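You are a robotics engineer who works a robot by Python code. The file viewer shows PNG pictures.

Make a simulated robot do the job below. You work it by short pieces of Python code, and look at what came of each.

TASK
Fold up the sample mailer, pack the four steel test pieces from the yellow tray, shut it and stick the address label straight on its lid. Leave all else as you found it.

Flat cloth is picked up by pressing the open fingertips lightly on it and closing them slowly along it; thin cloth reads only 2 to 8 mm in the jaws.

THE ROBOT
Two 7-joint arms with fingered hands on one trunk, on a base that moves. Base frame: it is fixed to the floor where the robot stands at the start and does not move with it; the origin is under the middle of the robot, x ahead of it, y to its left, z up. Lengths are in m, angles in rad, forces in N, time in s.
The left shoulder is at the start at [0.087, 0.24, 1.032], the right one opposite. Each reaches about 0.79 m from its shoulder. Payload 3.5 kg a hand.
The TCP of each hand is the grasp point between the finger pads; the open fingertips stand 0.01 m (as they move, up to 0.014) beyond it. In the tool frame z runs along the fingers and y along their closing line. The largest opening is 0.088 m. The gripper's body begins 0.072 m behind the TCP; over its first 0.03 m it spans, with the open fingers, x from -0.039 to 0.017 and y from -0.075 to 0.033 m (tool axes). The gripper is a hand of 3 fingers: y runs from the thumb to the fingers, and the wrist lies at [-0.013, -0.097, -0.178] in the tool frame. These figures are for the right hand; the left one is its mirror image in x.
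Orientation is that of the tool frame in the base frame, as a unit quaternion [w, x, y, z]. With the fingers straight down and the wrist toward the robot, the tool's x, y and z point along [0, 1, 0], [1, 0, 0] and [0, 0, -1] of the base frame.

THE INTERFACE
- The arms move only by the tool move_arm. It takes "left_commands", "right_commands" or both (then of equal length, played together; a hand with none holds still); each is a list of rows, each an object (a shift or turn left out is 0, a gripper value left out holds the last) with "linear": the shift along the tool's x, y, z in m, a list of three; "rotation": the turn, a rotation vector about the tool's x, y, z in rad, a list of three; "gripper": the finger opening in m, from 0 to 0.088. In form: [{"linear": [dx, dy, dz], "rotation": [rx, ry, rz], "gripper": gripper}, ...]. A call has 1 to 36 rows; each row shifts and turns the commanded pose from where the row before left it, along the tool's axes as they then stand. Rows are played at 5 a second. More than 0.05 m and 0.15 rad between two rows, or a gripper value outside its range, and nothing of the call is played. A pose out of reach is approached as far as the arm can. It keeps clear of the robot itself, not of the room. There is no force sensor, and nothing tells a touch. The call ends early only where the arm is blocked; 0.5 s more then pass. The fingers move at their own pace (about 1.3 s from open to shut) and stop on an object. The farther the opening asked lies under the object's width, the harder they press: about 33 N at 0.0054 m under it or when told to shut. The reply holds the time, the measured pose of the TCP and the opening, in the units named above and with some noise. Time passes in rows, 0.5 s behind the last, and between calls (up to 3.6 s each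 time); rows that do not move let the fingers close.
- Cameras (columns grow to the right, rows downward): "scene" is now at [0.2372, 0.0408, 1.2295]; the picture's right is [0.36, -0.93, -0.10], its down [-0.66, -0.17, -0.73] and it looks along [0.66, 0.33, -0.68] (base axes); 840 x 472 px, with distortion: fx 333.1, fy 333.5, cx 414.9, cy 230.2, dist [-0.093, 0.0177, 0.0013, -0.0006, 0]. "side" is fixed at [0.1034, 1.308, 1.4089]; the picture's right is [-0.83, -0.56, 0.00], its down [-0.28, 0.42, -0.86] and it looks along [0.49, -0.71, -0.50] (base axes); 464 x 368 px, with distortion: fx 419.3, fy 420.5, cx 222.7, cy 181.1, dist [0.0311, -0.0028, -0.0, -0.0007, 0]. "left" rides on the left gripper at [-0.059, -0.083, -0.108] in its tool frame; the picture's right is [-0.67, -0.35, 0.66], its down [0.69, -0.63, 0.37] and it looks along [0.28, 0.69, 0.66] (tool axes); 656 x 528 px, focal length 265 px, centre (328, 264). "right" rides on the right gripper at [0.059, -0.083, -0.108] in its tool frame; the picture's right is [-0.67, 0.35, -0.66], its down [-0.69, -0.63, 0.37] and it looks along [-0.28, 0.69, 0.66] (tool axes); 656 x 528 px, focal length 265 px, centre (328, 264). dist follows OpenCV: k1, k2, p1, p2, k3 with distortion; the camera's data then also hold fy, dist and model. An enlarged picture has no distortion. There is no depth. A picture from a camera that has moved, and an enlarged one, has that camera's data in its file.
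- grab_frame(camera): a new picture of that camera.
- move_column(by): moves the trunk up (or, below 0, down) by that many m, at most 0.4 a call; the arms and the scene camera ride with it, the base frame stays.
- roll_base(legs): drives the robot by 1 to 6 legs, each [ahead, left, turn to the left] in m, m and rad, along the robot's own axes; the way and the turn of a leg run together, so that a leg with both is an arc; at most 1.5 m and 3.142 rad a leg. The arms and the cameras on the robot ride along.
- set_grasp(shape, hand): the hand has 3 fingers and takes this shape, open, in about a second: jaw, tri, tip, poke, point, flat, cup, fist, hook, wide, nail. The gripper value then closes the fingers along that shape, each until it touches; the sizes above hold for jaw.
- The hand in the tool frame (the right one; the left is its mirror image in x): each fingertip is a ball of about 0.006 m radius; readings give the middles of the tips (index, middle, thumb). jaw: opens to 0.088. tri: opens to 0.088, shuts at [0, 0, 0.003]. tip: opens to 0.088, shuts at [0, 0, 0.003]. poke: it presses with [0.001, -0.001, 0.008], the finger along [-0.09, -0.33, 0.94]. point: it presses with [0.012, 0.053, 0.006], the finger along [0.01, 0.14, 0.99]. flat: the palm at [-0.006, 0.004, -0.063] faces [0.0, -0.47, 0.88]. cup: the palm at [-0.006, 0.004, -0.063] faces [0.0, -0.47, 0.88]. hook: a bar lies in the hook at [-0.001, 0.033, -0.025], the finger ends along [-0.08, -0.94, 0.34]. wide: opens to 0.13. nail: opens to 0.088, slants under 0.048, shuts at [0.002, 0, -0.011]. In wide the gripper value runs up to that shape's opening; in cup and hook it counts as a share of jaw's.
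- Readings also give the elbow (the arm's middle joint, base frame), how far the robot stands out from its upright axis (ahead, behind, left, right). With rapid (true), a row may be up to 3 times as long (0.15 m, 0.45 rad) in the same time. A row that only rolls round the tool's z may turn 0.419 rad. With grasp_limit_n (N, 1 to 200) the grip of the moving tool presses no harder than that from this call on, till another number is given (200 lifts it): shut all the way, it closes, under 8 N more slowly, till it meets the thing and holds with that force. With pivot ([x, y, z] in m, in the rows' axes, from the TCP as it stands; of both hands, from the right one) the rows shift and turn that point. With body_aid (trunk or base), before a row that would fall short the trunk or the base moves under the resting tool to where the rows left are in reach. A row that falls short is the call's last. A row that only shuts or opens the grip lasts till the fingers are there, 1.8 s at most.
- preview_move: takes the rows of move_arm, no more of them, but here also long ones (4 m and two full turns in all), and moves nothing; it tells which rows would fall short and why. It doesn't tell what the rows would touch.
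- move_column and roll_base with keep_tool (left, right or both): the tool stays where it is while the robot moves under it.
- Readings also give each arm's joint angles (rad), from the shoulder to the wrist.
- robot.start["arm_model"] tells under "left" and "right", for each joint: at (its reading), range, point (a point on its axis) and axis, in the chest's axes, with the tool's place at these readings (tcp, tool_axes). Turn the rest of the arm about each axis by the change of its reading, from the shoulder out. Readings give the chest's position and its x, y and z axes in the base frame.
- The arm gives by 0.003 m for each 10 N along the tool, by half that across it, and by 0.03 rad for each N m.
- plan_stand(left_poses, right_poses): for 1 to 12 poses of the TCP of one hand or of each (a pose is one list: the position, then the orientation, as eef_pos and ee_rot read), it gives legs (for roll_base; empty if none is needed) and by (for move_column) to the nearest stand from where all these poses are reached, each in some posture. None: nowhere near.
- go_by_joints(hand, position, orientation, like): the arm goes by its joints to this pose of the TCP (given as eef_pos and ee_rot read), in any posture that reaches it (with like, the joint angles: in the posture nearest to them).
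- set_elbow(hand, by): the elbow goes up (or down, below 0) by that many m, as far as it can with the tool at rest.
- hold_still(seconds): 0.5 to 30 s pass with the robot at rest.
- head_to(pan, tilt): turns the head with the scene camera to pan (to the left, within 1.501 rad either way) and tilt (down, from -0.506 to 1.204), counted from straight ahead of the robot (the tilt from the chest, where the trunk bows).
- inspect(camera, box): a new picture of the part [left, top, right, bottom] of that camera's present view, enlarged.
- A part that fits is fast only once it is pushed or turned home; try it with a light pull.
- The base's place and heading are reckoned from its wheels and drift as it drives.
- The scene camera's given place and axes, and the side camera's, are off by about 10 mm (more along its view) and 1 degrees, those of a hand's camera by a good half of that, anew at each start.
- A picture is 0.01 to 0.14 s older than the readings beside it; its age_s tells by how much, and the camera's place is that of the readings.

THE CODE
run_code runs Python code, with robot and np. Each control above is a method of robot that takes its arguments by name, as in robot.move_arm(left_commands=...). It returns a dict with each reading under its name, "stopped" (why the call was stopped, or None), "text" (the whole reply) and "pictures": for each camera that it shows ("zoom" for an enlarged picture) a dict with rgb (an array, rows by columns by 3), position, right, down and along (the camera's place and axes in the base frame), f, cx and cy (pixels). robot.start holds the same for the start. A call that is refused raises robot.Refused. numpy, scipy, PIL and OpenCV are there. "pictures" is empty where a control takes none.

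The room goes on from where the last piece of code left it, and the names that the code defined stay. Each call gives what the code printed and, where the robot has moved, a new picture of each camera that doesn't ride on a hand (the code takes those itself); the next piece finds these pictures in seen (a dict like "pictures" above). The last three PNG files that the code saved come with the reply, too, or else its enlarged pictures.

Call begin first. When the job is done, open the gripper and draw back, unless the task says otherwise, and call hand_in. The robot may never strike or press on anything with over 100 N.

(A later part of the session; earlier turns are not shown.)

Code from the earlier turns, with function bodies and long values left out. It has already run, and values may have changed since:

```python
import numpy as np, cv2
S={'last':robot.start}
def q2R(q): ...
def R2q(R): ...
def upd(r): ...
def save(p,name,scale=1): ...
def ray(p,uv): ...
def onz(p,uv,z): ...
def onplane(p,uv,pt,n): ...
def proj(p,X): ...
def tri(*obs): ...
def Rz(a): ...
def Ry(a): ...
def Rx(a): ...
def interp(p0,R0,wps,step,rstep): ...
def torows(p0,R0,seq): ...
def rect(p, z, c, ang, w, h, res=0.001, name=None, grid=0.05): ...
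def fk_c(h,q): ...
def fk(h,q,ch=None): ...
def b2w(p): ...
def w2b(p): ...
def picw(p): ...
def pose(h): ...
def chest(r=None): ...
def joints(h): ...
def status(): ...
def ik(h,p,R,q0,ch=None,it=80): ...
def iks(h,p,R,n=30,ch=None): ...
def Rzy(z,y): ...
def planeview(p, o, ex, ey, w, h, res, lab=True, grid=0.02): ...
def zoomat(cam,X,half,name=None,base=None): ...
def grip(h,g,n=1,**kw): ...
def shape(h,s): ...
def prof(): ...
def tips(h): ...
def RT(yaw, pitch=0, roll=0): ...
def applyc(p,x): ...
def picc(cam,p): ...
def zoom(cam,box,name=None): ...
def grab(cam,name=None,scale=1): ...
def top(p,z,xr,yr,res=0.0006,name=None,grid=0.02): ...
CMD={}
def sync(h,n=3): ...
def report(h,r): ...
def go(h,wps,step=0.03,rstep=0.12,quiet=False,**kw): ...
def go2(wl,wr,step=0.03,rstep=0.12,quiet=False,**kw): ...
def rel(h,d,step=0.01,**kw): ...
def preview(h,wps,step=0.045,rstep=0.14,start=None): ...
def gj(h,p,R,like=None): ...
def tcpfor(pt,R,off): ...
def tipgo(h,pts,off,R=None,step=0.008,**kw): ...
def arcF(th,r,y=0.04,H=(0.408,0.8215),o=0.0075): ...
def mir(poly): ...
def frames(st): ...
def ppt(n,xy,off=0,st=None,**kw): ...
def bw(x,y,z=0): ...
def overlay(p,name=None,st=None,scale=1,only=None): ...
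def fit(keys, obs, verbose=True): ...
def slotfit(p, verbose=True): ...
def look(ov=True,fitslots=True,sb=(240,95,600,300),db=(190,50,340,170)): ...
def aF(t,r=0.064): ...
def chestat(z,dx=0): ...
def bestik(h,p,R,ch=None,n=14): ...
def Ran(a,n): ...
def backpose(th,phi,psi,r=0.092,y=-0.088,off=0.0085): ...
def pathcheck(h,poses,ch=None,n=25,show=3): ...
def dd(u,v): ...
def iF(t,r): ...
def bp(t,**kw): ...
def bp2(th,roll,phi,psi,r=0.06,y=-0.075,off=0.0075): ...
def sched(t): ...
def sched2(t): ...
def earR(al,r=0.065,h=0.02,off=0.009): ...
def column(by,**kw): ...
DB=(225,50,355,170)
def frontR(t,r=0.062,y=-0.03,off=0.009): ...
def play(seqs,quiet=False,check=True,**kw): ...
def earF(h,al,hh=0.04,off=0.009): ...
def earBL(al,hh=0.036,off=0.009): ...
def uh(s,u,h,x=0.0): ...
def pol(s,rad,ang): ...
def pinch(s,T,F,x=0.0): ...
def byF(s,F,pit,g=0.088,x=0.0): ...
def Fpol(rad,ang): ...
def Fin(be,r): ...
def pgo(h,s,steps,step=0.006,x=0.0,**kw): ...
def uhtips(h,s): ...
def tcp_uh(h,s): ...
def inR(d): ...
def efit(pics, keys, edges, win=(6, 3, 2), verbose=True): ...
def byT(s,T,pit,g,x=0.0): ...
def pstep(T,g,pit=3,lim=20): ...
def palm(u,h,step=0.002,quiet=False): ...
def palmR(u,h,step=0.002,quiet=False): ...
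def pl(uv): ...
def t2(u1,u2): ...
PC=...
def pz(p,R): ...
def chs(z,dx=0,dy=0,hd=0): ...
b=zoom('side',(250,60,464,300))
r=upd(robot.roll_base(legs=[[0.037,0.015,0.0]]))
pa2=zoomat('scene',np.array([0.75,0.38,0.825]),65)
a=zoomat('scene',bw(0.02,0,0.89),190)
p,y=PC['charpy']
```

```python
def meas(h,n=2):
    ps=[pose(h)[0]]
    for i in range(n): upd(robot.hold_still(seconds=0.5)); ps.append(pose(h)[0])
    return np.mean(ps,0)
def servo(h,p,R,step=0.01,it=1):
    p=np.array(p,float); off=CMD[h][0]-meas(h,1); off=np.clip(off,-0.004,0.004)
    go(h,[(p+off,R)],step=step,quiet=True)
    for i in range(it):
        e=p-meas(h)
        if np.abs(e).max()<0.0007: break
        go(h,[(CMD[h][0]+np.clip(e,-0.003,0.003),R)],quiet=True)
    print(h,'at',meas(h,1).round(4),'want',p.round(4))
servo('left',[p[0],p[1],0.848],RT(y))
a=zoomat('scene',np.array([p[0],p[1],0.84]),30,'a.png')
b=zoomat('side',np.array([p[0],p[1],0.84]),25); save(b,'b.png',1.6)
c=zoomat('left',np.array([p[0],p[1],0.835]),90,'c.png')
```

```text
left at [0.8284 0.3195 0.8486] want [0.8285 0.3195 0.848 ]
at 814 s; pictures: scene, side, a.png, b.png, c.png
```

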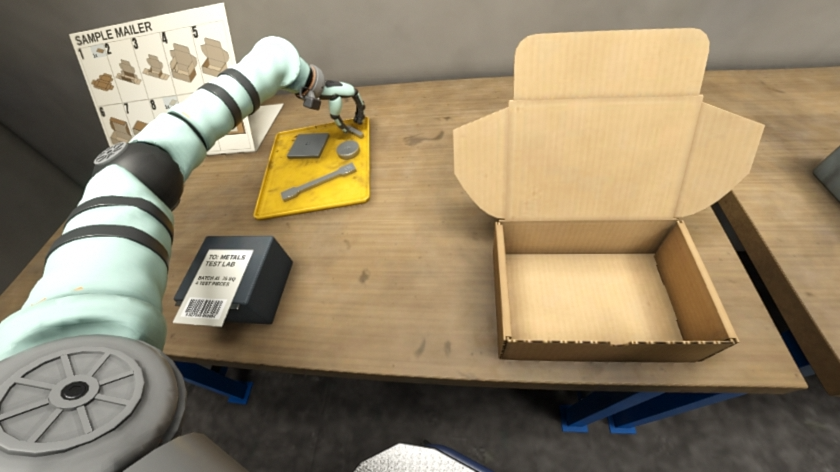

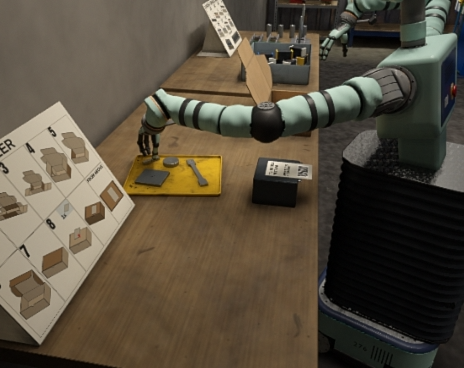

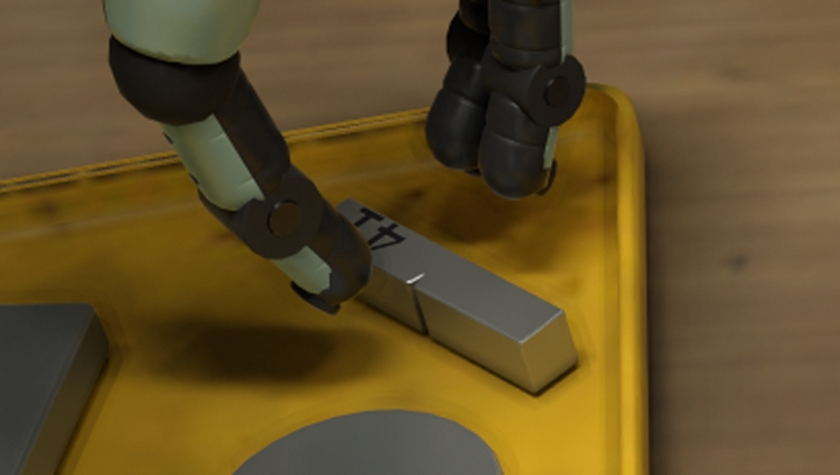

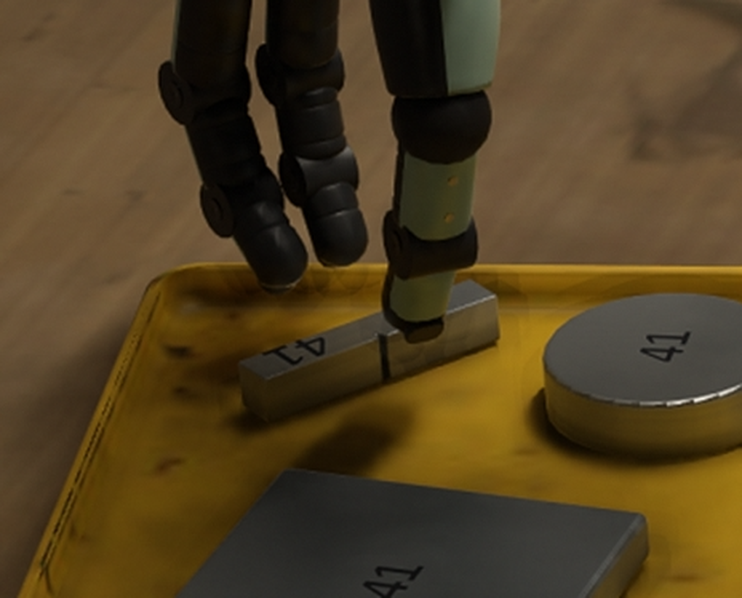

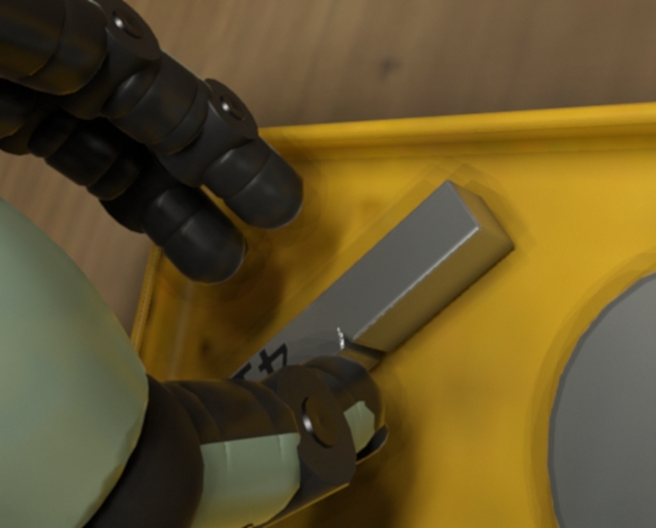

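```python
rel('left',[0,0,-0.0148],step=0.004)
print(tips('left').round(4))
print(grip('left',0.0,2,grasp_limit_n=15)); print(tips('left').round(4))
rel('left',[0,0,0.03],step=0.008)
a=zoomat('scene',np.array([p[0],p[1],0.85]),30,'a.png')
c=zoomat('left',pose('left')[0],90,'c.png')
```

```text
left at [0.8284 0.3188 0.8334] err [ 0.3 -1.9  1.3] rot 0.3 g 0.0229 t 817.2
[[0.8395 0.3044 0.8302]
 [0.8477 0.3154 0.8306]
 [0.8139 0.3298 0.8313]]
0.0053
[[0.8292 0.3107 0.8303]
 [0.8392 0.3221 0.83  ]
 [0.8197 0.3262 0.8313]]
left at [0.8279 0.3195 0.8609] err [-0.2 -1.2 -1.2] rot 0.3 g 0.0045 t 820.9
at 824 s; pictures: scene, side, a.png, c.png
```

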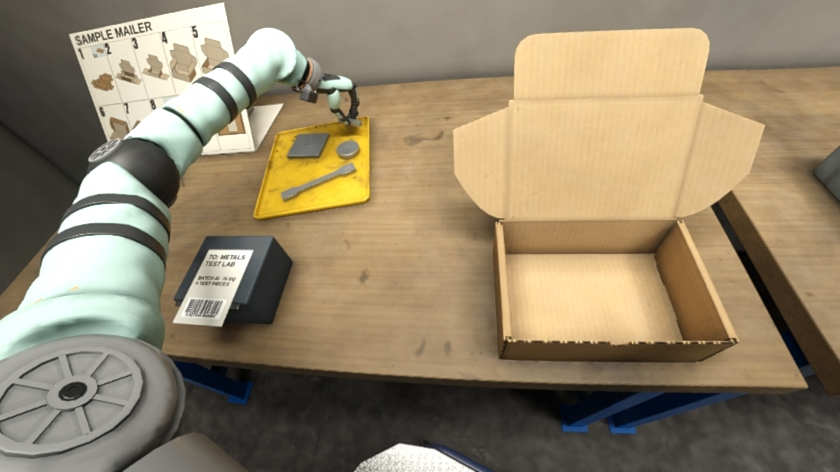

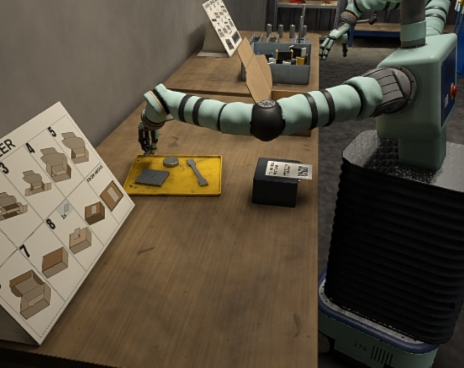

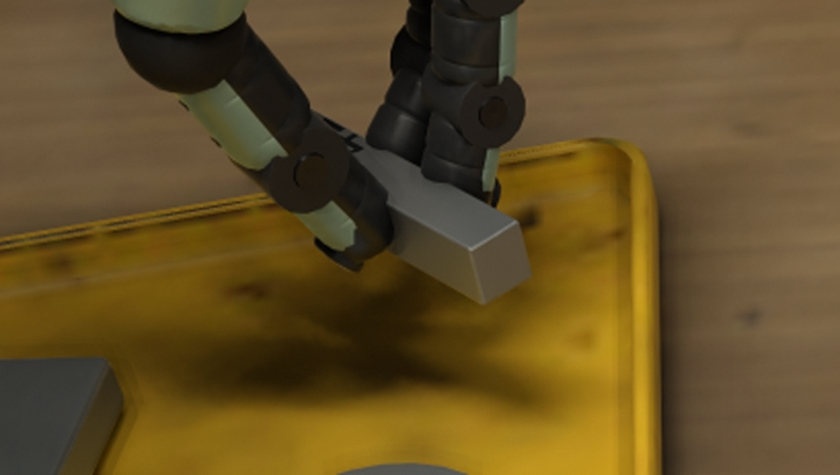

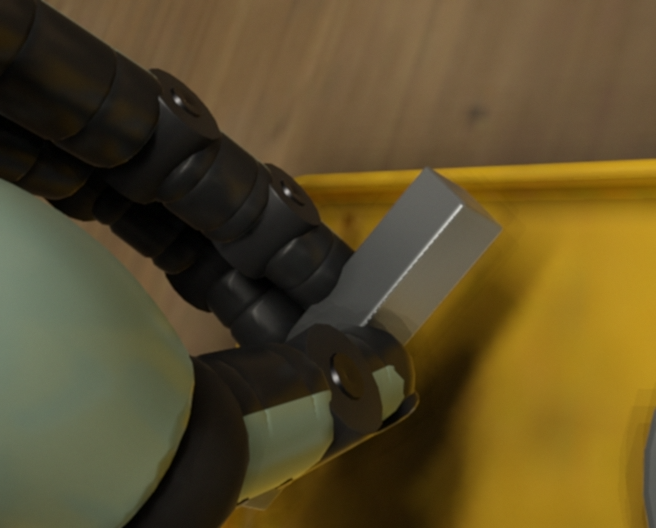

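```python
def carry(dst,yaw,y0):
    q=CMD['left'][0]
    go('left',[(np.array([q[0],q[1],0.935]),RT(y0))],step=0.012,quiet=True)
    go('left',[(np.array([0.62,0.27,0.935]),RT(-55)),(np.array([0.50,0.19,0.935]),RT(-80)),(np.array([0.455,0.06,0.935]),RT(-80)),(np.array([dst[0],dst[1],0.935]),RT(-65 if yaw>-65 else yaw)),(np.array([dst[0],dst[1],0.935]),RT(yaw))],step=0.018,rstep=0.09)
dst=bw(0.003,0.05,0.833)
carry(dst,0,y)
status()
a=zoomat('scene',bw(0.0,0,0.88),170); save(a,'a.png',1.25)
c=zoomat('left',pose('left')[0],120,'c.png')
```

```text
left at [ 0.4414 -0.0313  0.9356] err [-0.3 -2.2  0.6] rot 0.1 g 0.0032 t 840.8
left [ 0.4414 -0.0313  0.9356] z [ 0.  0. -1.] y [1. 0. 0.] g 0.0032 jaw j [ 2.14  0.65 -1.55  2.13  2.04 -2.06  3.01] el [0.49 0.21 1.2 ]
right [ 0.299  -0.2485  1.0193] z [-0.  0. -1.] y [0.79 0.61 0.  ] g 0.0798 jaw j [ 0.91  2.01 -0.37  2.3   2.58 -1.08 -0.07] el [-0.05 -0.4   1.19]
t 840.8 chest [0.0794 0.1027 1.0745] base [0.2612, 0.0178, 0.019] stopped None
at 844 s; pictures: scene, side, a.png, c.png
```

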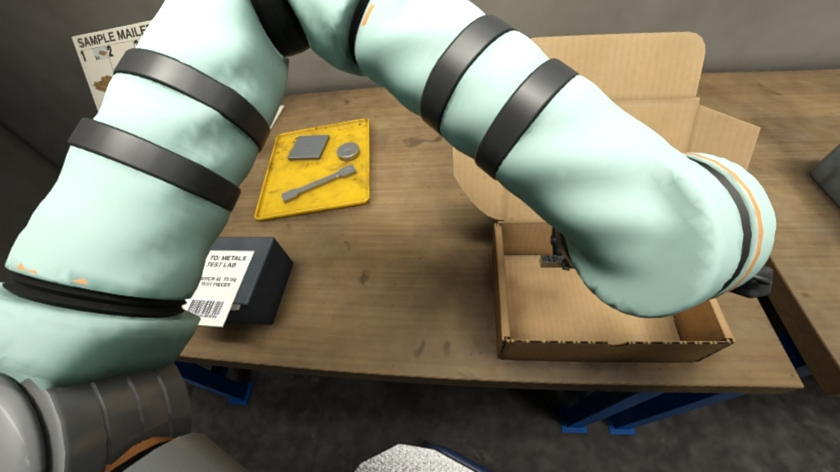

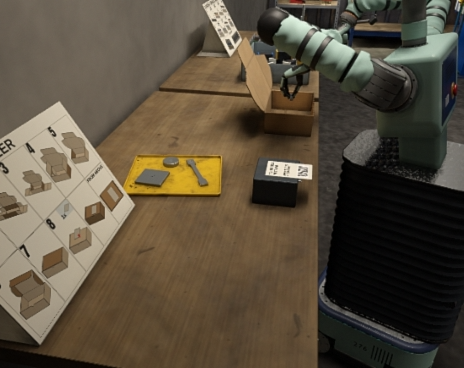

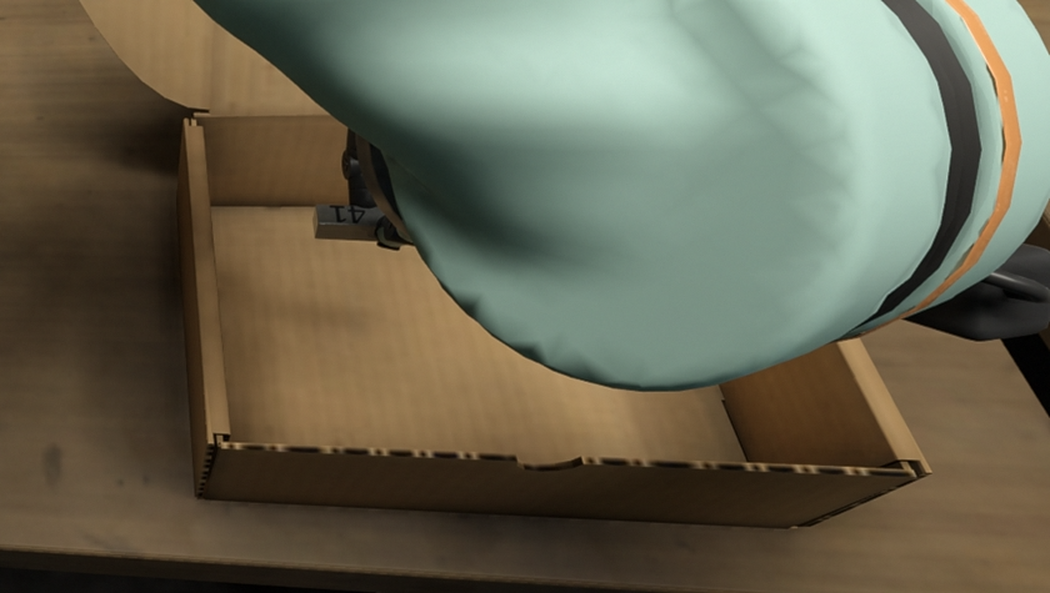

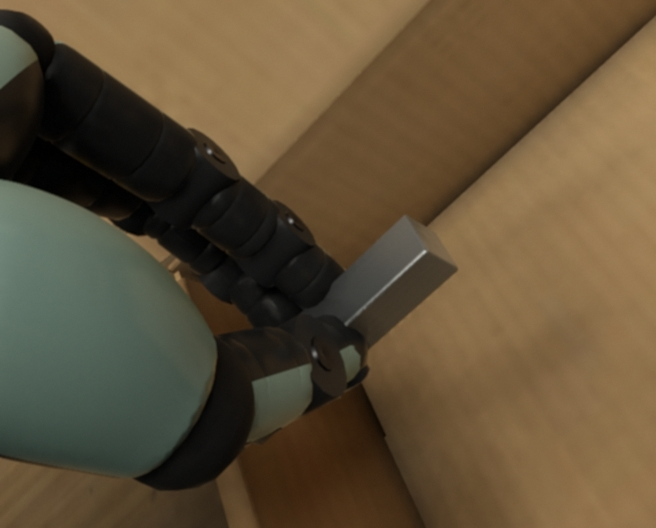

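```python
go('left',[(np.array([dst[0],dst[1],0.845]),RT(-2))],step=0.015)
go('left',[(np.array([dst[0],dst[1],0.8335]),RT(-2))],step=0.004)
print(grip('left',0.022,2))
go('left',[(np.array([dst[0],dst[1],0.935]),RT(-4))],step=0.015)
def back(p,y,g):
    go('left',[(np.array([0.445,0.0,0.935]),RT(-65)),(np.array([0.455,0.06,0.935]),RT(-80)),(np.array([0.50,0.19,0.935]),RT(-80)),(np.array([0.62,0.27,0.935]),RT(-55),g),(np.array([p[0],p[1],0.90]),RT(y))],step=0.03,rstep=0.13)
p,y=PC['bone']; back(p,y,0.028)
status()
a=zoomat('scene',bw(0.0,0,0.88),170); save(a,'a.png',1.25)
```

```text
left at [ 0.4427 -0.0301  0.8436] err [ 1.  -1.  -1.4] rot 0.3 g 0.0035 t 848.1
left at [ 0.4422 -0.03    0.8349] err [ 0.5 -0.9  1.4] rot 0.3 g 0.0035 t 849.8
0.023
left at [ 0.4402 -0.0312  0.9346] err [-1.6 -2.1 -0.4] rot 0.3 g 0.0231 t 854.2
left at [0.6792 0.3578 0.9016] err [ 0.3 -2.9  1.6] rot 0.2 g 0.0285 t 862.9
left [0.6792 0.3578 0.9016] z [-0.  0. -1.] y [0.87 0.5  0.  ] g 0.0285 jaw j [ 1.55  1.79 -1.44  2.02  1.54 -1.57  2.12] el [0.4  0.53 1.15]
right [ 0.3    -0.2479  1.0185] z [-0.  0. -1.] y [ 0.79  0.61 -0.  ] g 0.0798 jaw j [ 0.92  2.03 -0.36  2.29  2.62 -1.08 -0.09] el [-0.05 -0.39  1.2 ]
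t 862.9 chest [0.0818 0.1051 1.0686] base [0.2612, 0.0178, 0.019] stopped None
at 864 s; pictures: scene, side, a.png
```

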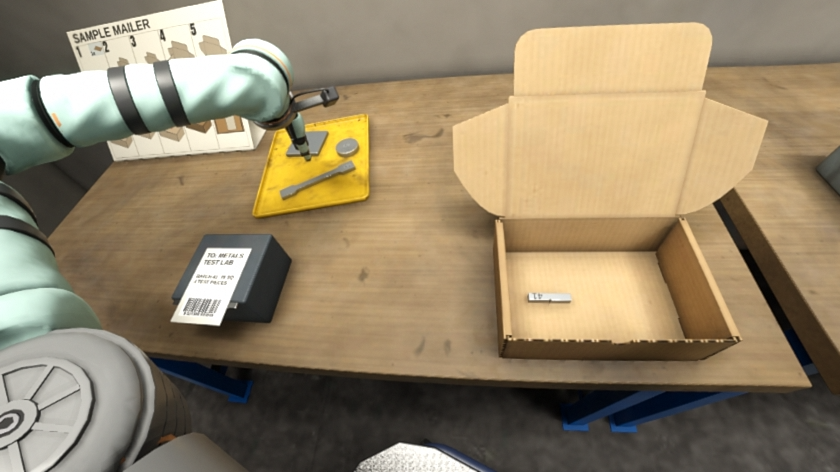

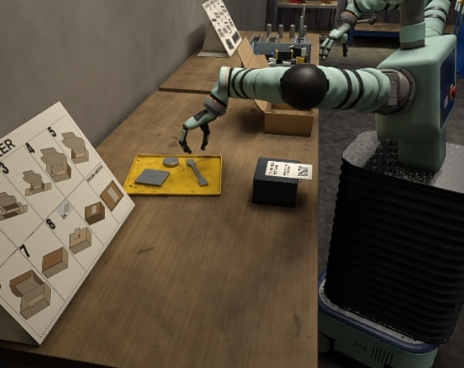

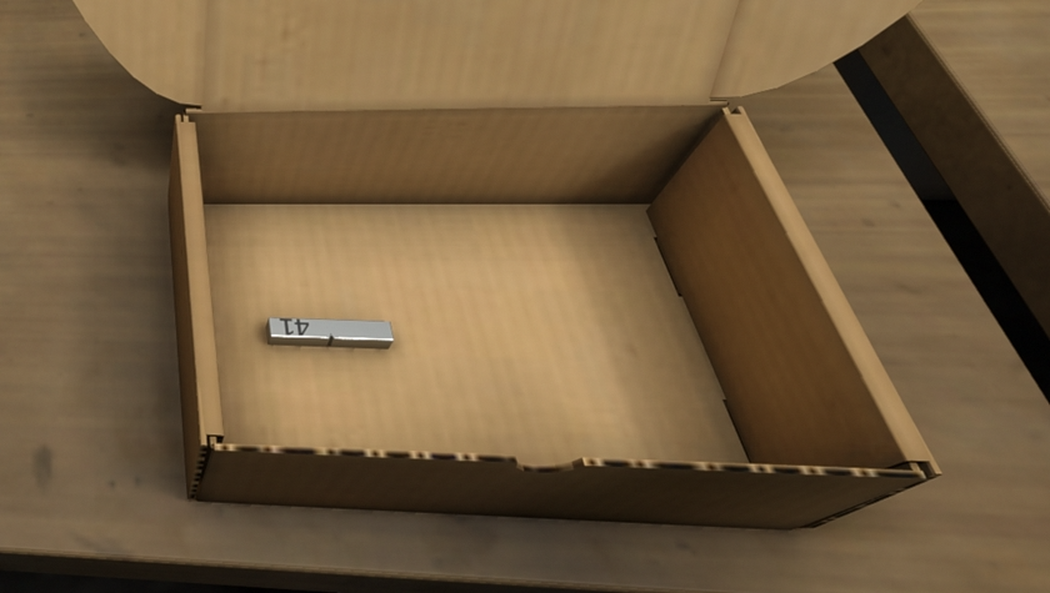

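```python
servo('left',[p[0],p[1],0.848],RT(y))
c=zoomat('left',np.array([p[0],p[1],0.835]),150,'c.png')
b=zoomat('side',np.array([p[0],p[1],0.84]),30); save(b,'b.png',1.6)
a=zoomat('scene',np.array([p[0],p[1],0.84]),55,'a.png')
```

```text
left at [0.6794 0.3607 0.8479] want [0.6789 0.3607 0.848 ]
at 878 s; pictures: scene, side, c.png, b.png, a.png
```

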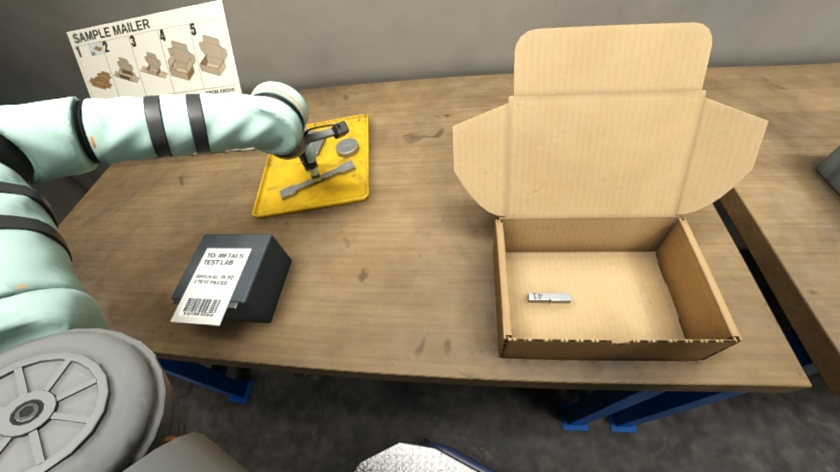

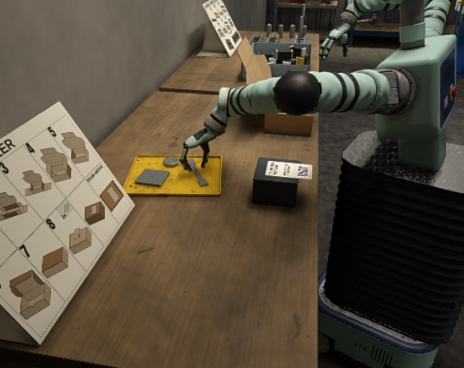

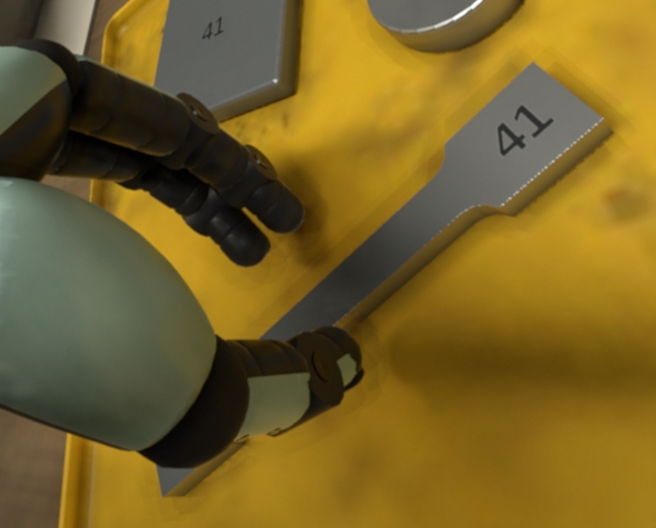

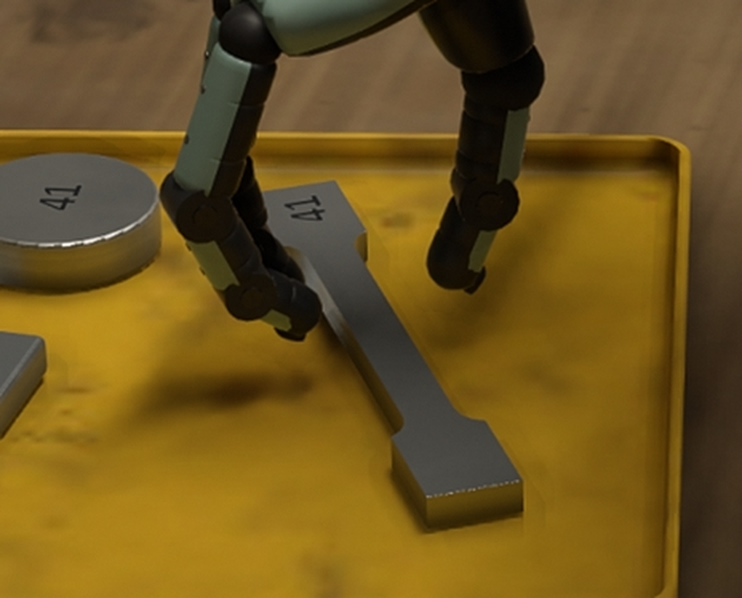

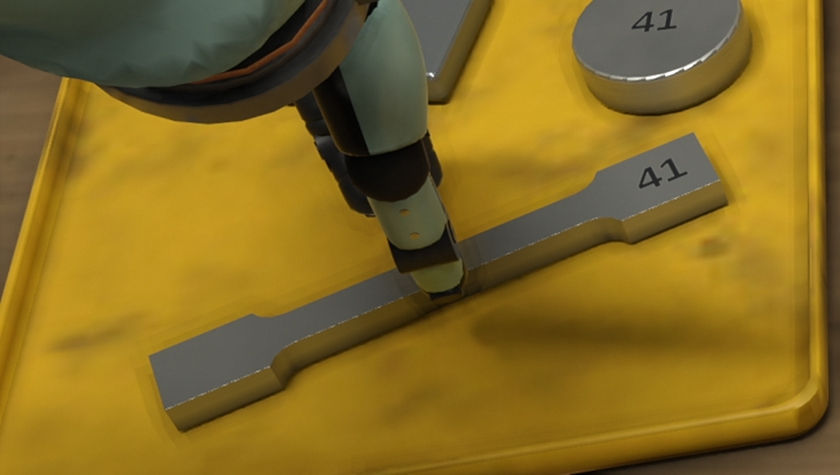

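```python
rel('left',[0,0,-0.0152],step=0.004)
print(tips('left').round(4))
print(grip('left',0.0,2,grasp_limit_n=15)); print(tips('left').round(4))
rel('left',[0,0,0.02],step=0.005)
c=zoomat('left',pose('left')[0],150,'c.png')
a=zoomat('scene',np.array([p[0],p[1],0.85]),55,'a.png')
print(S['last']['left_gripper_width'],tips('left').round(4))
```

```text
left at [0.679  0.3596 0.8331] err [-0.2 -2.5  1. ] rot 0.3 g 0.0288 t 881.1
[[0.6988 0.3651 0.8304]
 [0.6919 0.3777 0.8298]
 [0.6618 0.3494 0.8314]]
0.0138
[[0.6917 0.3606 0.8306]
 [0.6852 0.3727 0.8302]
 [0.6668 0.3526 0.8308]]
left at [0.6799 0.3616 0.8536] err [ 0.7 -0.5  1.5] rot 0.3 g 0.0085 t 884.6
0.0085 [[0.6889 0.3616 0.8501]
 [0.6832 0.3735 0.8507]
 [0.6705 0.3555 0.8521]]
at 888 s; pictures: scene, side, c.png, a.png
```

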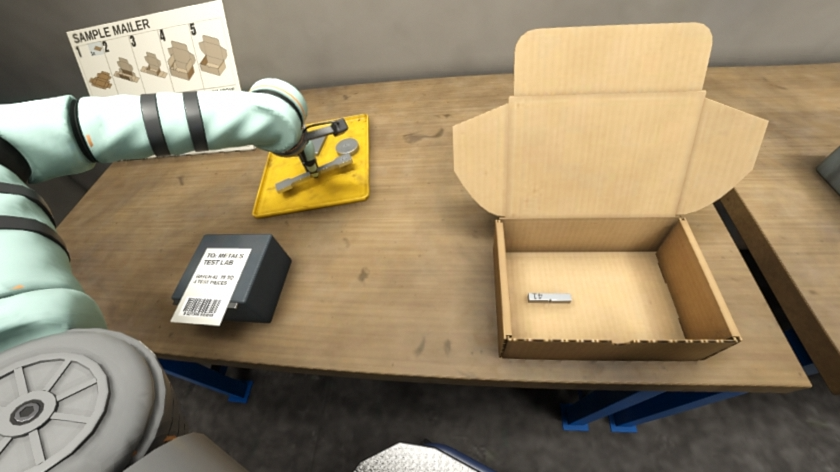

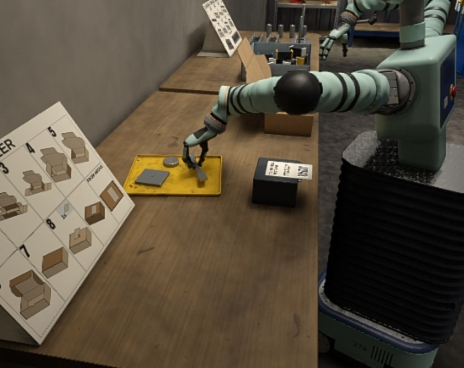

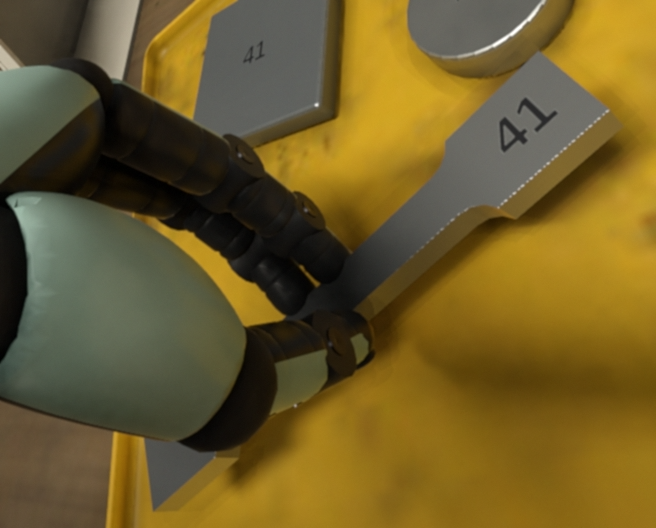

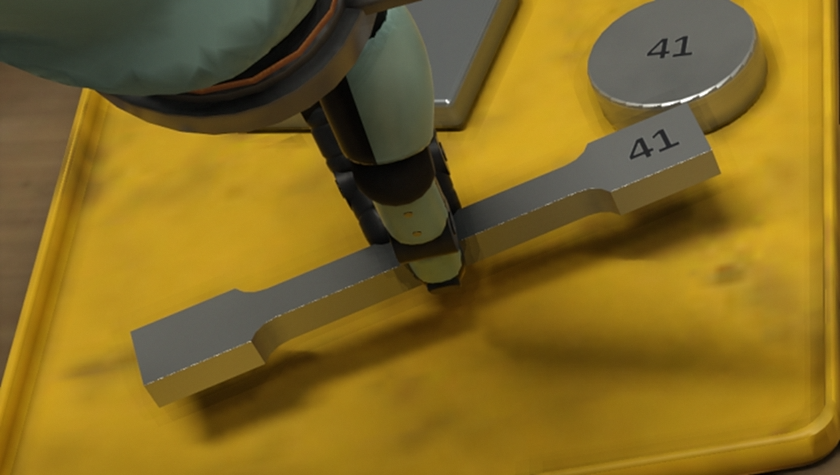

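```python
q=CMD['left'][0]
go('left',[(np.array([q[0],q[1],0.935]),RT(y))],step=0.012,quiet=True)
go('left',[(np.array([0.63,0.28,0.935]),RT(-40)),(np.array([0.50,0.19,0.935]),RT(-80)),(np.array([0.435,0.08,0.935]),RT(-80)),(np.array([0.43,-0.07,0.935]),RT(-60))],step=0.018,rstep=0.09)
dst=bw(0.030,0.0,0.833)
for yy in (0,-4,-8):
    print(yy); preview('left',[(np.array([0.44,dst[1],0.935]),RT(-25)),(np.array([dst[0],dst[1],0.935]),RT(yy)),(np.array([dst[0],dst[1],0.834]),RT(yy))])
status()
```

```text
left at [ 0.4292 -0.0729  0.9362] err [-0.8 -2.9  1.2] rot 0.4 g 0.0086 t 902.5
0
-4
-8
left [ 0.4292 -0.0729  0.9362] z [ 0.  0. -1.] y [ 0.5  -0.87 -0.  ] g 0.0086 jaw j [ 2.02  0.84 -1.48  2.18  1.51 -1.28  1.66] el [0.51 0.27 1.17]
right [ 0.2999 -0.2488  1.0191] z [-0.  0. -1.] y [0.79 0.61 0.  ] g 0.0798 jaw j [ 0.91  2.02 -0.36  2.3   2.6  -1.08 -0.08] el [-0.05 -0.39  1.19]
t 902.5 chest [0.0808 0.1025 1.0713] base [0.2612, 0.0178, 0.019] stopped None
at 904 s; pictures: scene, side
```

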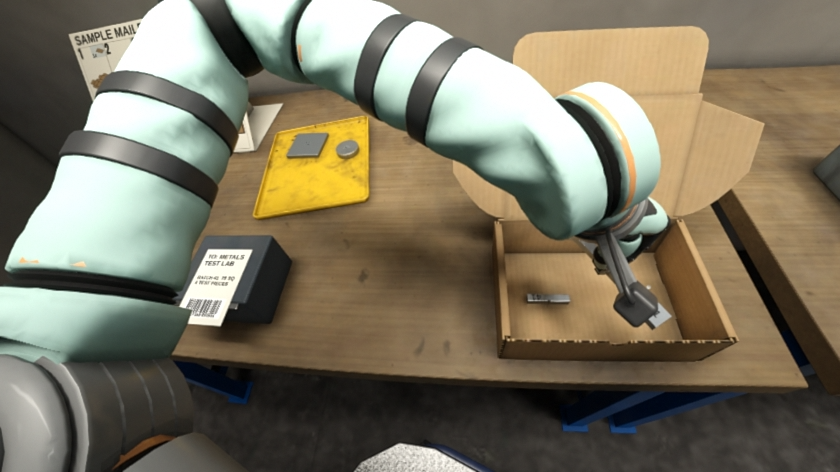

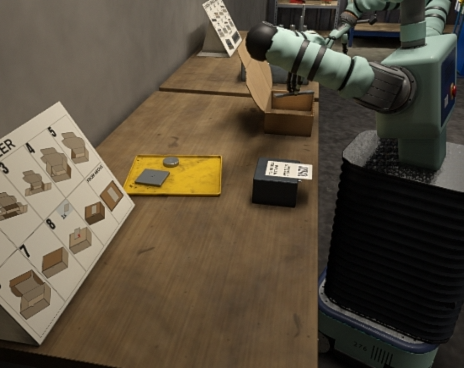

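```python
dst=bw(0.028,0.0,0.833); Rb=RT(-1.5,6)
go('left',[(np.array([0.44,dst[1],0.935]),RT(-25)),(np.array([dst[0],dst[1],0.935]),Rb)],step=0.012,rstep=0.08)
servo('left',[dst[0],dst[1],0.86],Rb,step=0.012)
status()
c=grab('left','c.png',1.3)
b=zoom('side',DB); overlay(b,'b.png',scale=2)
```

```text
left at [ 0.4665 -0.0809  0.9371] err [ 0.1 -1.6  2.1] rot 0.5 g 0.0084 t 910.2
left at [ 0.4673 -0.0791  0.8605] want [ 0.4663 -0.0793  0.86  ]
left [ 0.4672 -0.0791  0.8605] z [ 0.11 -0.   -0.99] y [ 0.99 -0.03  0.11] g 0.0 jaw j [ 2.25  0.4  -1.89  1.93  1.74 -1.69  2.93] el [0.46 0.14 1.2 ]
right [ 0.2999 -0.2484  1.0192] z [-0.  0. -1.] y [0.79 0.61 0.  ] g 0.0798 jaw j [ 0.92  2.03 -0.36  2.3   2.61 -1.08 -0.08] el [-0.05 -0.39  1.2 ]
t 917.9 chest [0.0807 0.1037 1.0698] base [0.2612, 0.0178, 0.019] stopped None
at 920 s; pictures: scene, side, c.png, b.png
```

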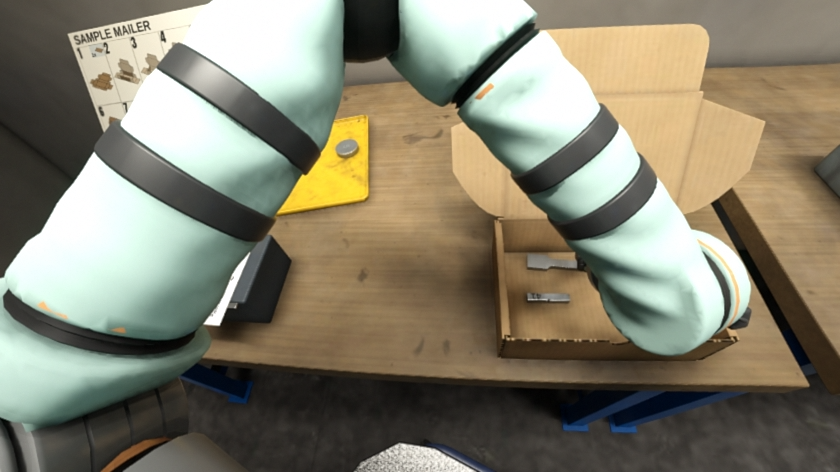

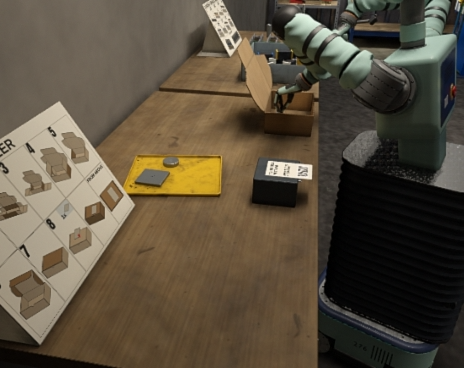

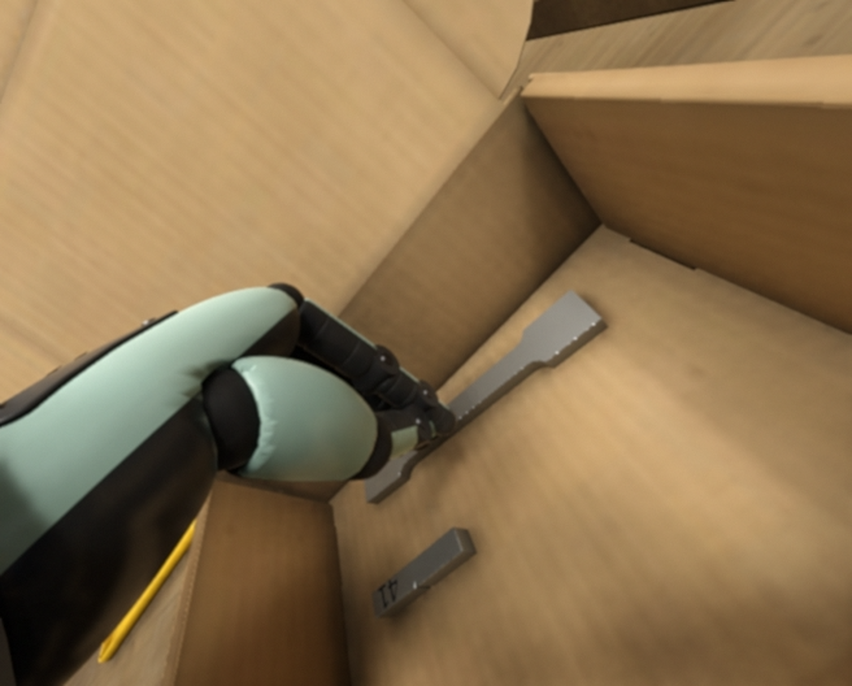

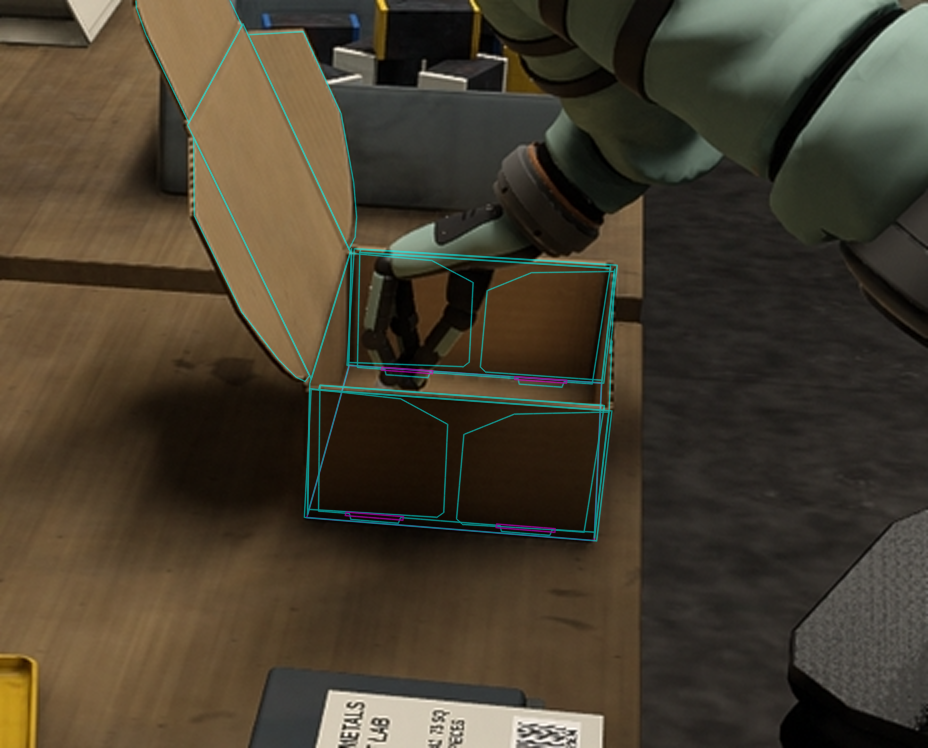

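```python
go('left',[(np.array([dst[0]-0.005,dst[1],0.935]),RT(-4))],step=0.015)
p,y=PC['disc']; y=-10; back(p,y,0.066)
a=zoomat('scene',bw(0.0,0,0.88),170); overlay(a,'a.png',scale=1.25)
top(a,0.832,(0.34,0.54),(-0.22,0.06),res=0.0004,name='b.png')
```

```text
left at [ 0.46   -0.0802  0.9372] err [-1.4 -0.9  2.2] rot 0.3 g 0.0 t 923.9
left at [0.769  0.3162 0.9031] err [ 1.8 -3.7  3.1] rot 0.3 g 0.0676 t 931.7
at 933 s; pictures: scene, side, a.png, b.png
```

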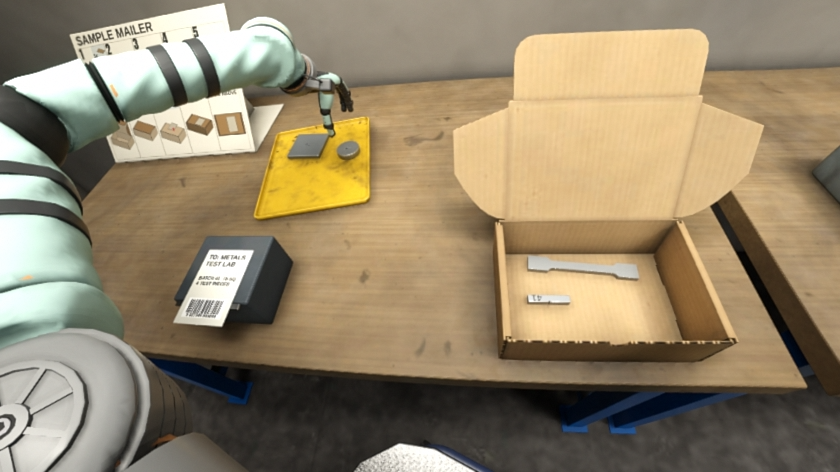

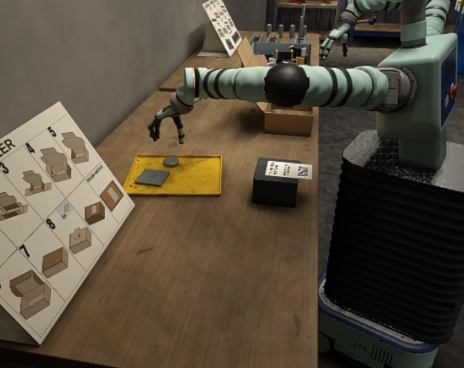

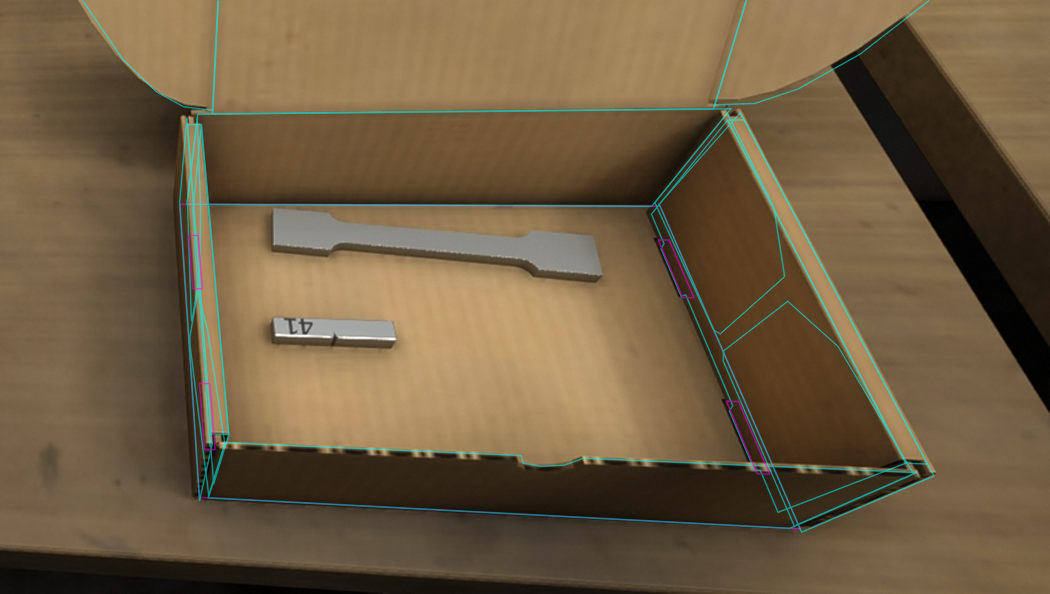

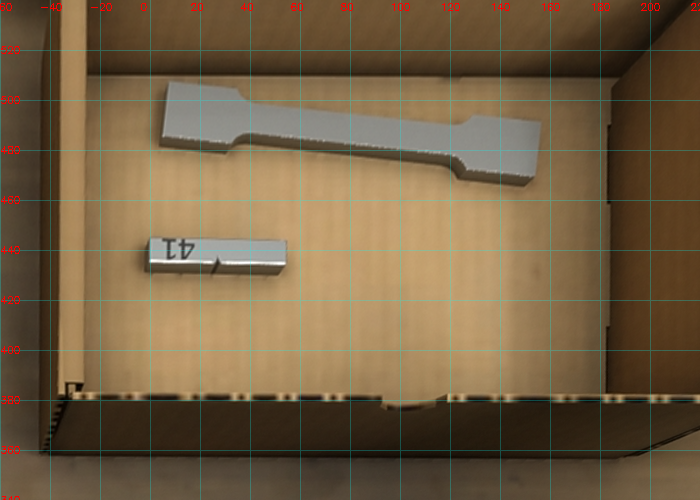

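```python
p,y=PC['plate']
go('left',[(np.array([p[0],p[1],0.90]),RT(y),0.085)],step=0.025)
servo('left',[p[0],p[1],0.848],RT(y))
status(); print(tips('left').round(4))
c=grab('left','c.png',1.3)
b=zoomat('side',np.array([p[0],p[1],0.84]),30); save(b,'b.png',1.6)
a=zoomat('scene',np.array([p[0],p[1],0.84]),55,'a.png')
```

```text
left at [0.7927 0.4124 0.9026] err [ 1.5 -3.3  2.6] rot 0.3 g 0.0808 t 936.8
left at [0.7927 0.4138 0.8467] want [0.7912 0.4157 0.848 ]
left [0.7926 0.4137 0.8467] z [ 0.  0. -1.] y [ 1.   -0.06  0.  ] g 0.0808 jaw j [ 1.51  1.65 -1.64  1.39  1.71 -0.7   0.75] el [0.43 0.51 1.13]
right [ 0.3    -0.2488  1.0183] z [-0.  0. -1.] y [ 0.79  0.61 -0.  ] g 0.0798 jaw j [ 0.92  2.04 -0.36  2.29  2.62 -1.08 -0.09] el [-0.05 -0.39  1.2 ]
t 944.3 chest [0.0825 0.1049 1.0687] base [0.2612, 0.0178, 0.019] stopped None
[[0.8404 0.4057 0.8439]
 [0.8401 0.4199 0.8443]
 [0.743  0.4165 0.8449]]
at 948 s; pictures: scene, side, c.png, b.png, a.png
```

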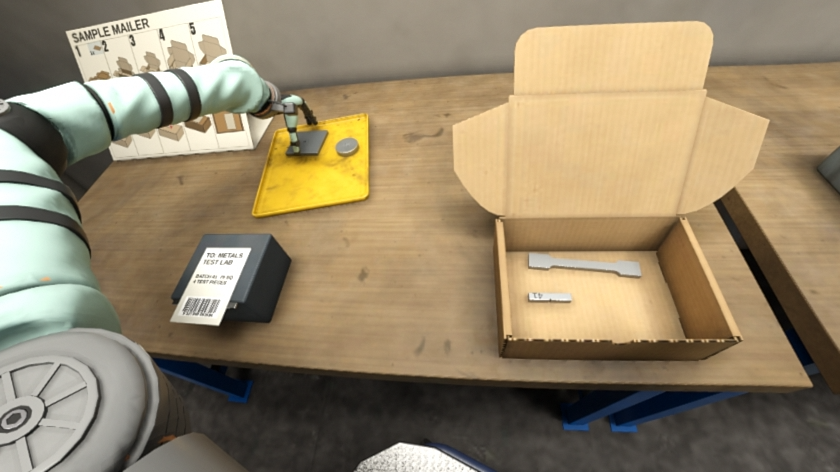

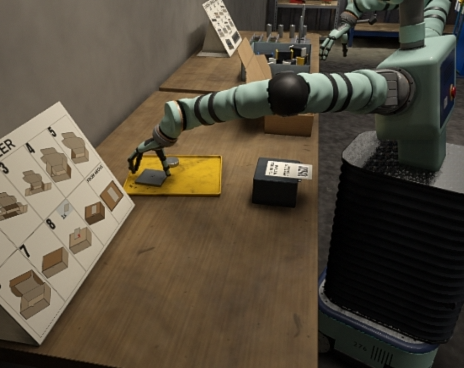

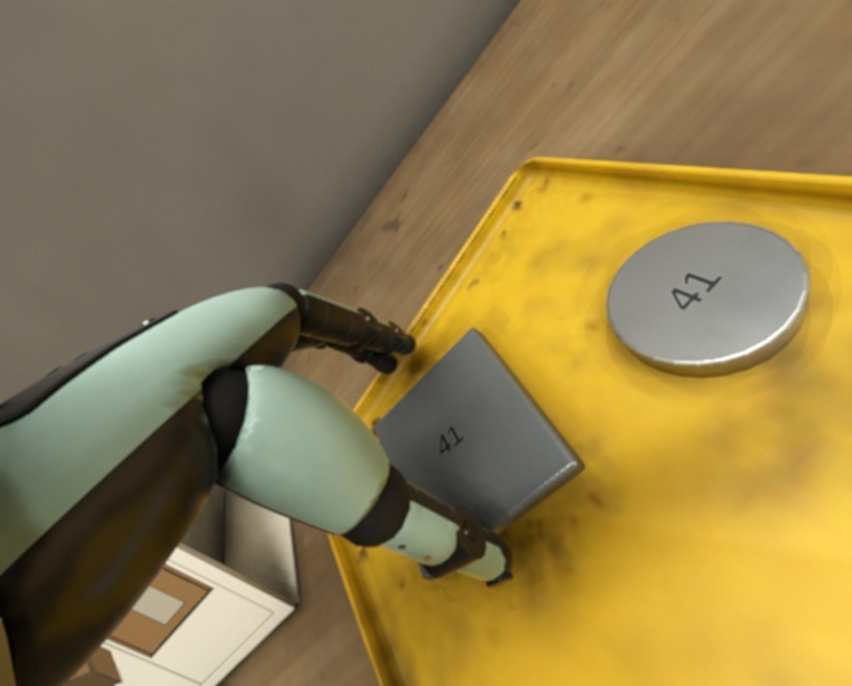

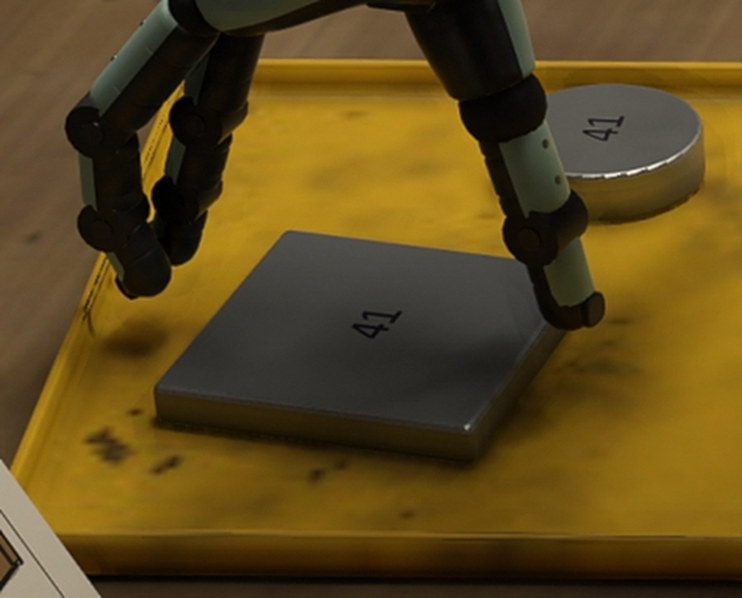

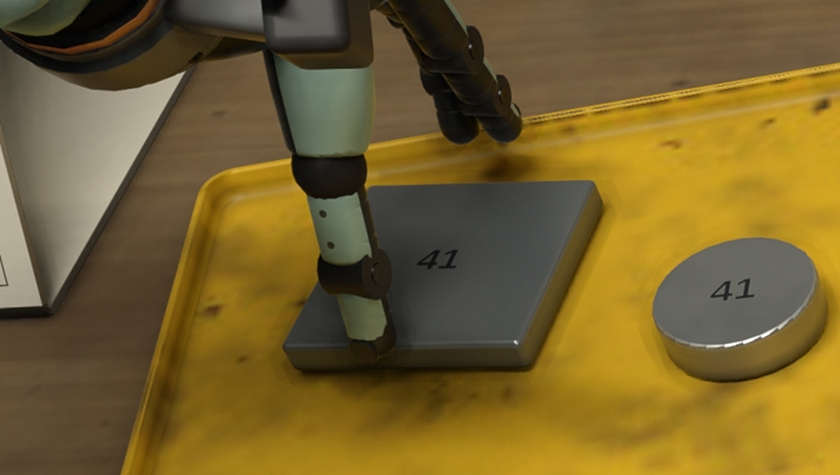

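```python
go('left',[(CMD['left'][0]+np.array([-0.001,0.001,-0.0145]),RT(y,0.7))],step=0.004)
print(tips('left').round(4))
print(grip('left',0.0,2,grasp_limit_n=200)); print(tips('left').round(4))
rel('left',[0,0,0.011],step=0.004)
box=[270,230,470,430]
a=zoom('left',box); save(a,'a.png',1.2); print(S['last']['left_gripper_width'],tips('left').round(4))
upd(robot.hold_still(seconds=10))
c=zoom('left',box); save(c,'c.png',1.2); print(S['last']['left_gripper_width'],tips('left').round(4))
b=zoomat('side',np.array([p[0],p[1],0.84]),25); save(b,'b.png',1.6)
```

```text
left at [0.7928 0.4157 0.8331] err [ 2.3 -2.   1.7] rot 0.2 g 0.0808 t 951.9
[[0.8407 0.4079 0.831 ]
 [0.8403 0.422  0.8314]
 [0.7432 0.4184 0.8306]]
0.0724
[[0.8348 0.409  0.8306]
 [0.835  0.4219 0.8313]
 [0.7492 0.4184 0.831 ]]
left at [0.7917 0.4157 0.8452] err [ 1.3 -1.9  2.8] rot 0.2 g 0.0716 t 956.0
0.0716 [[0.8324 0.4087 0.8424]
 [0.8316 0.4233 0.8433]
 [0.7507 0.4198 0.8415]]
0.0718 [[0.8318 0.4086 0.8411]
 [0.8322 0.4235 0.8417]
 [0.7502 0.4181 0.8418]]
at 970 s; pictures: scene, side, a.png, c.png, b.png
```

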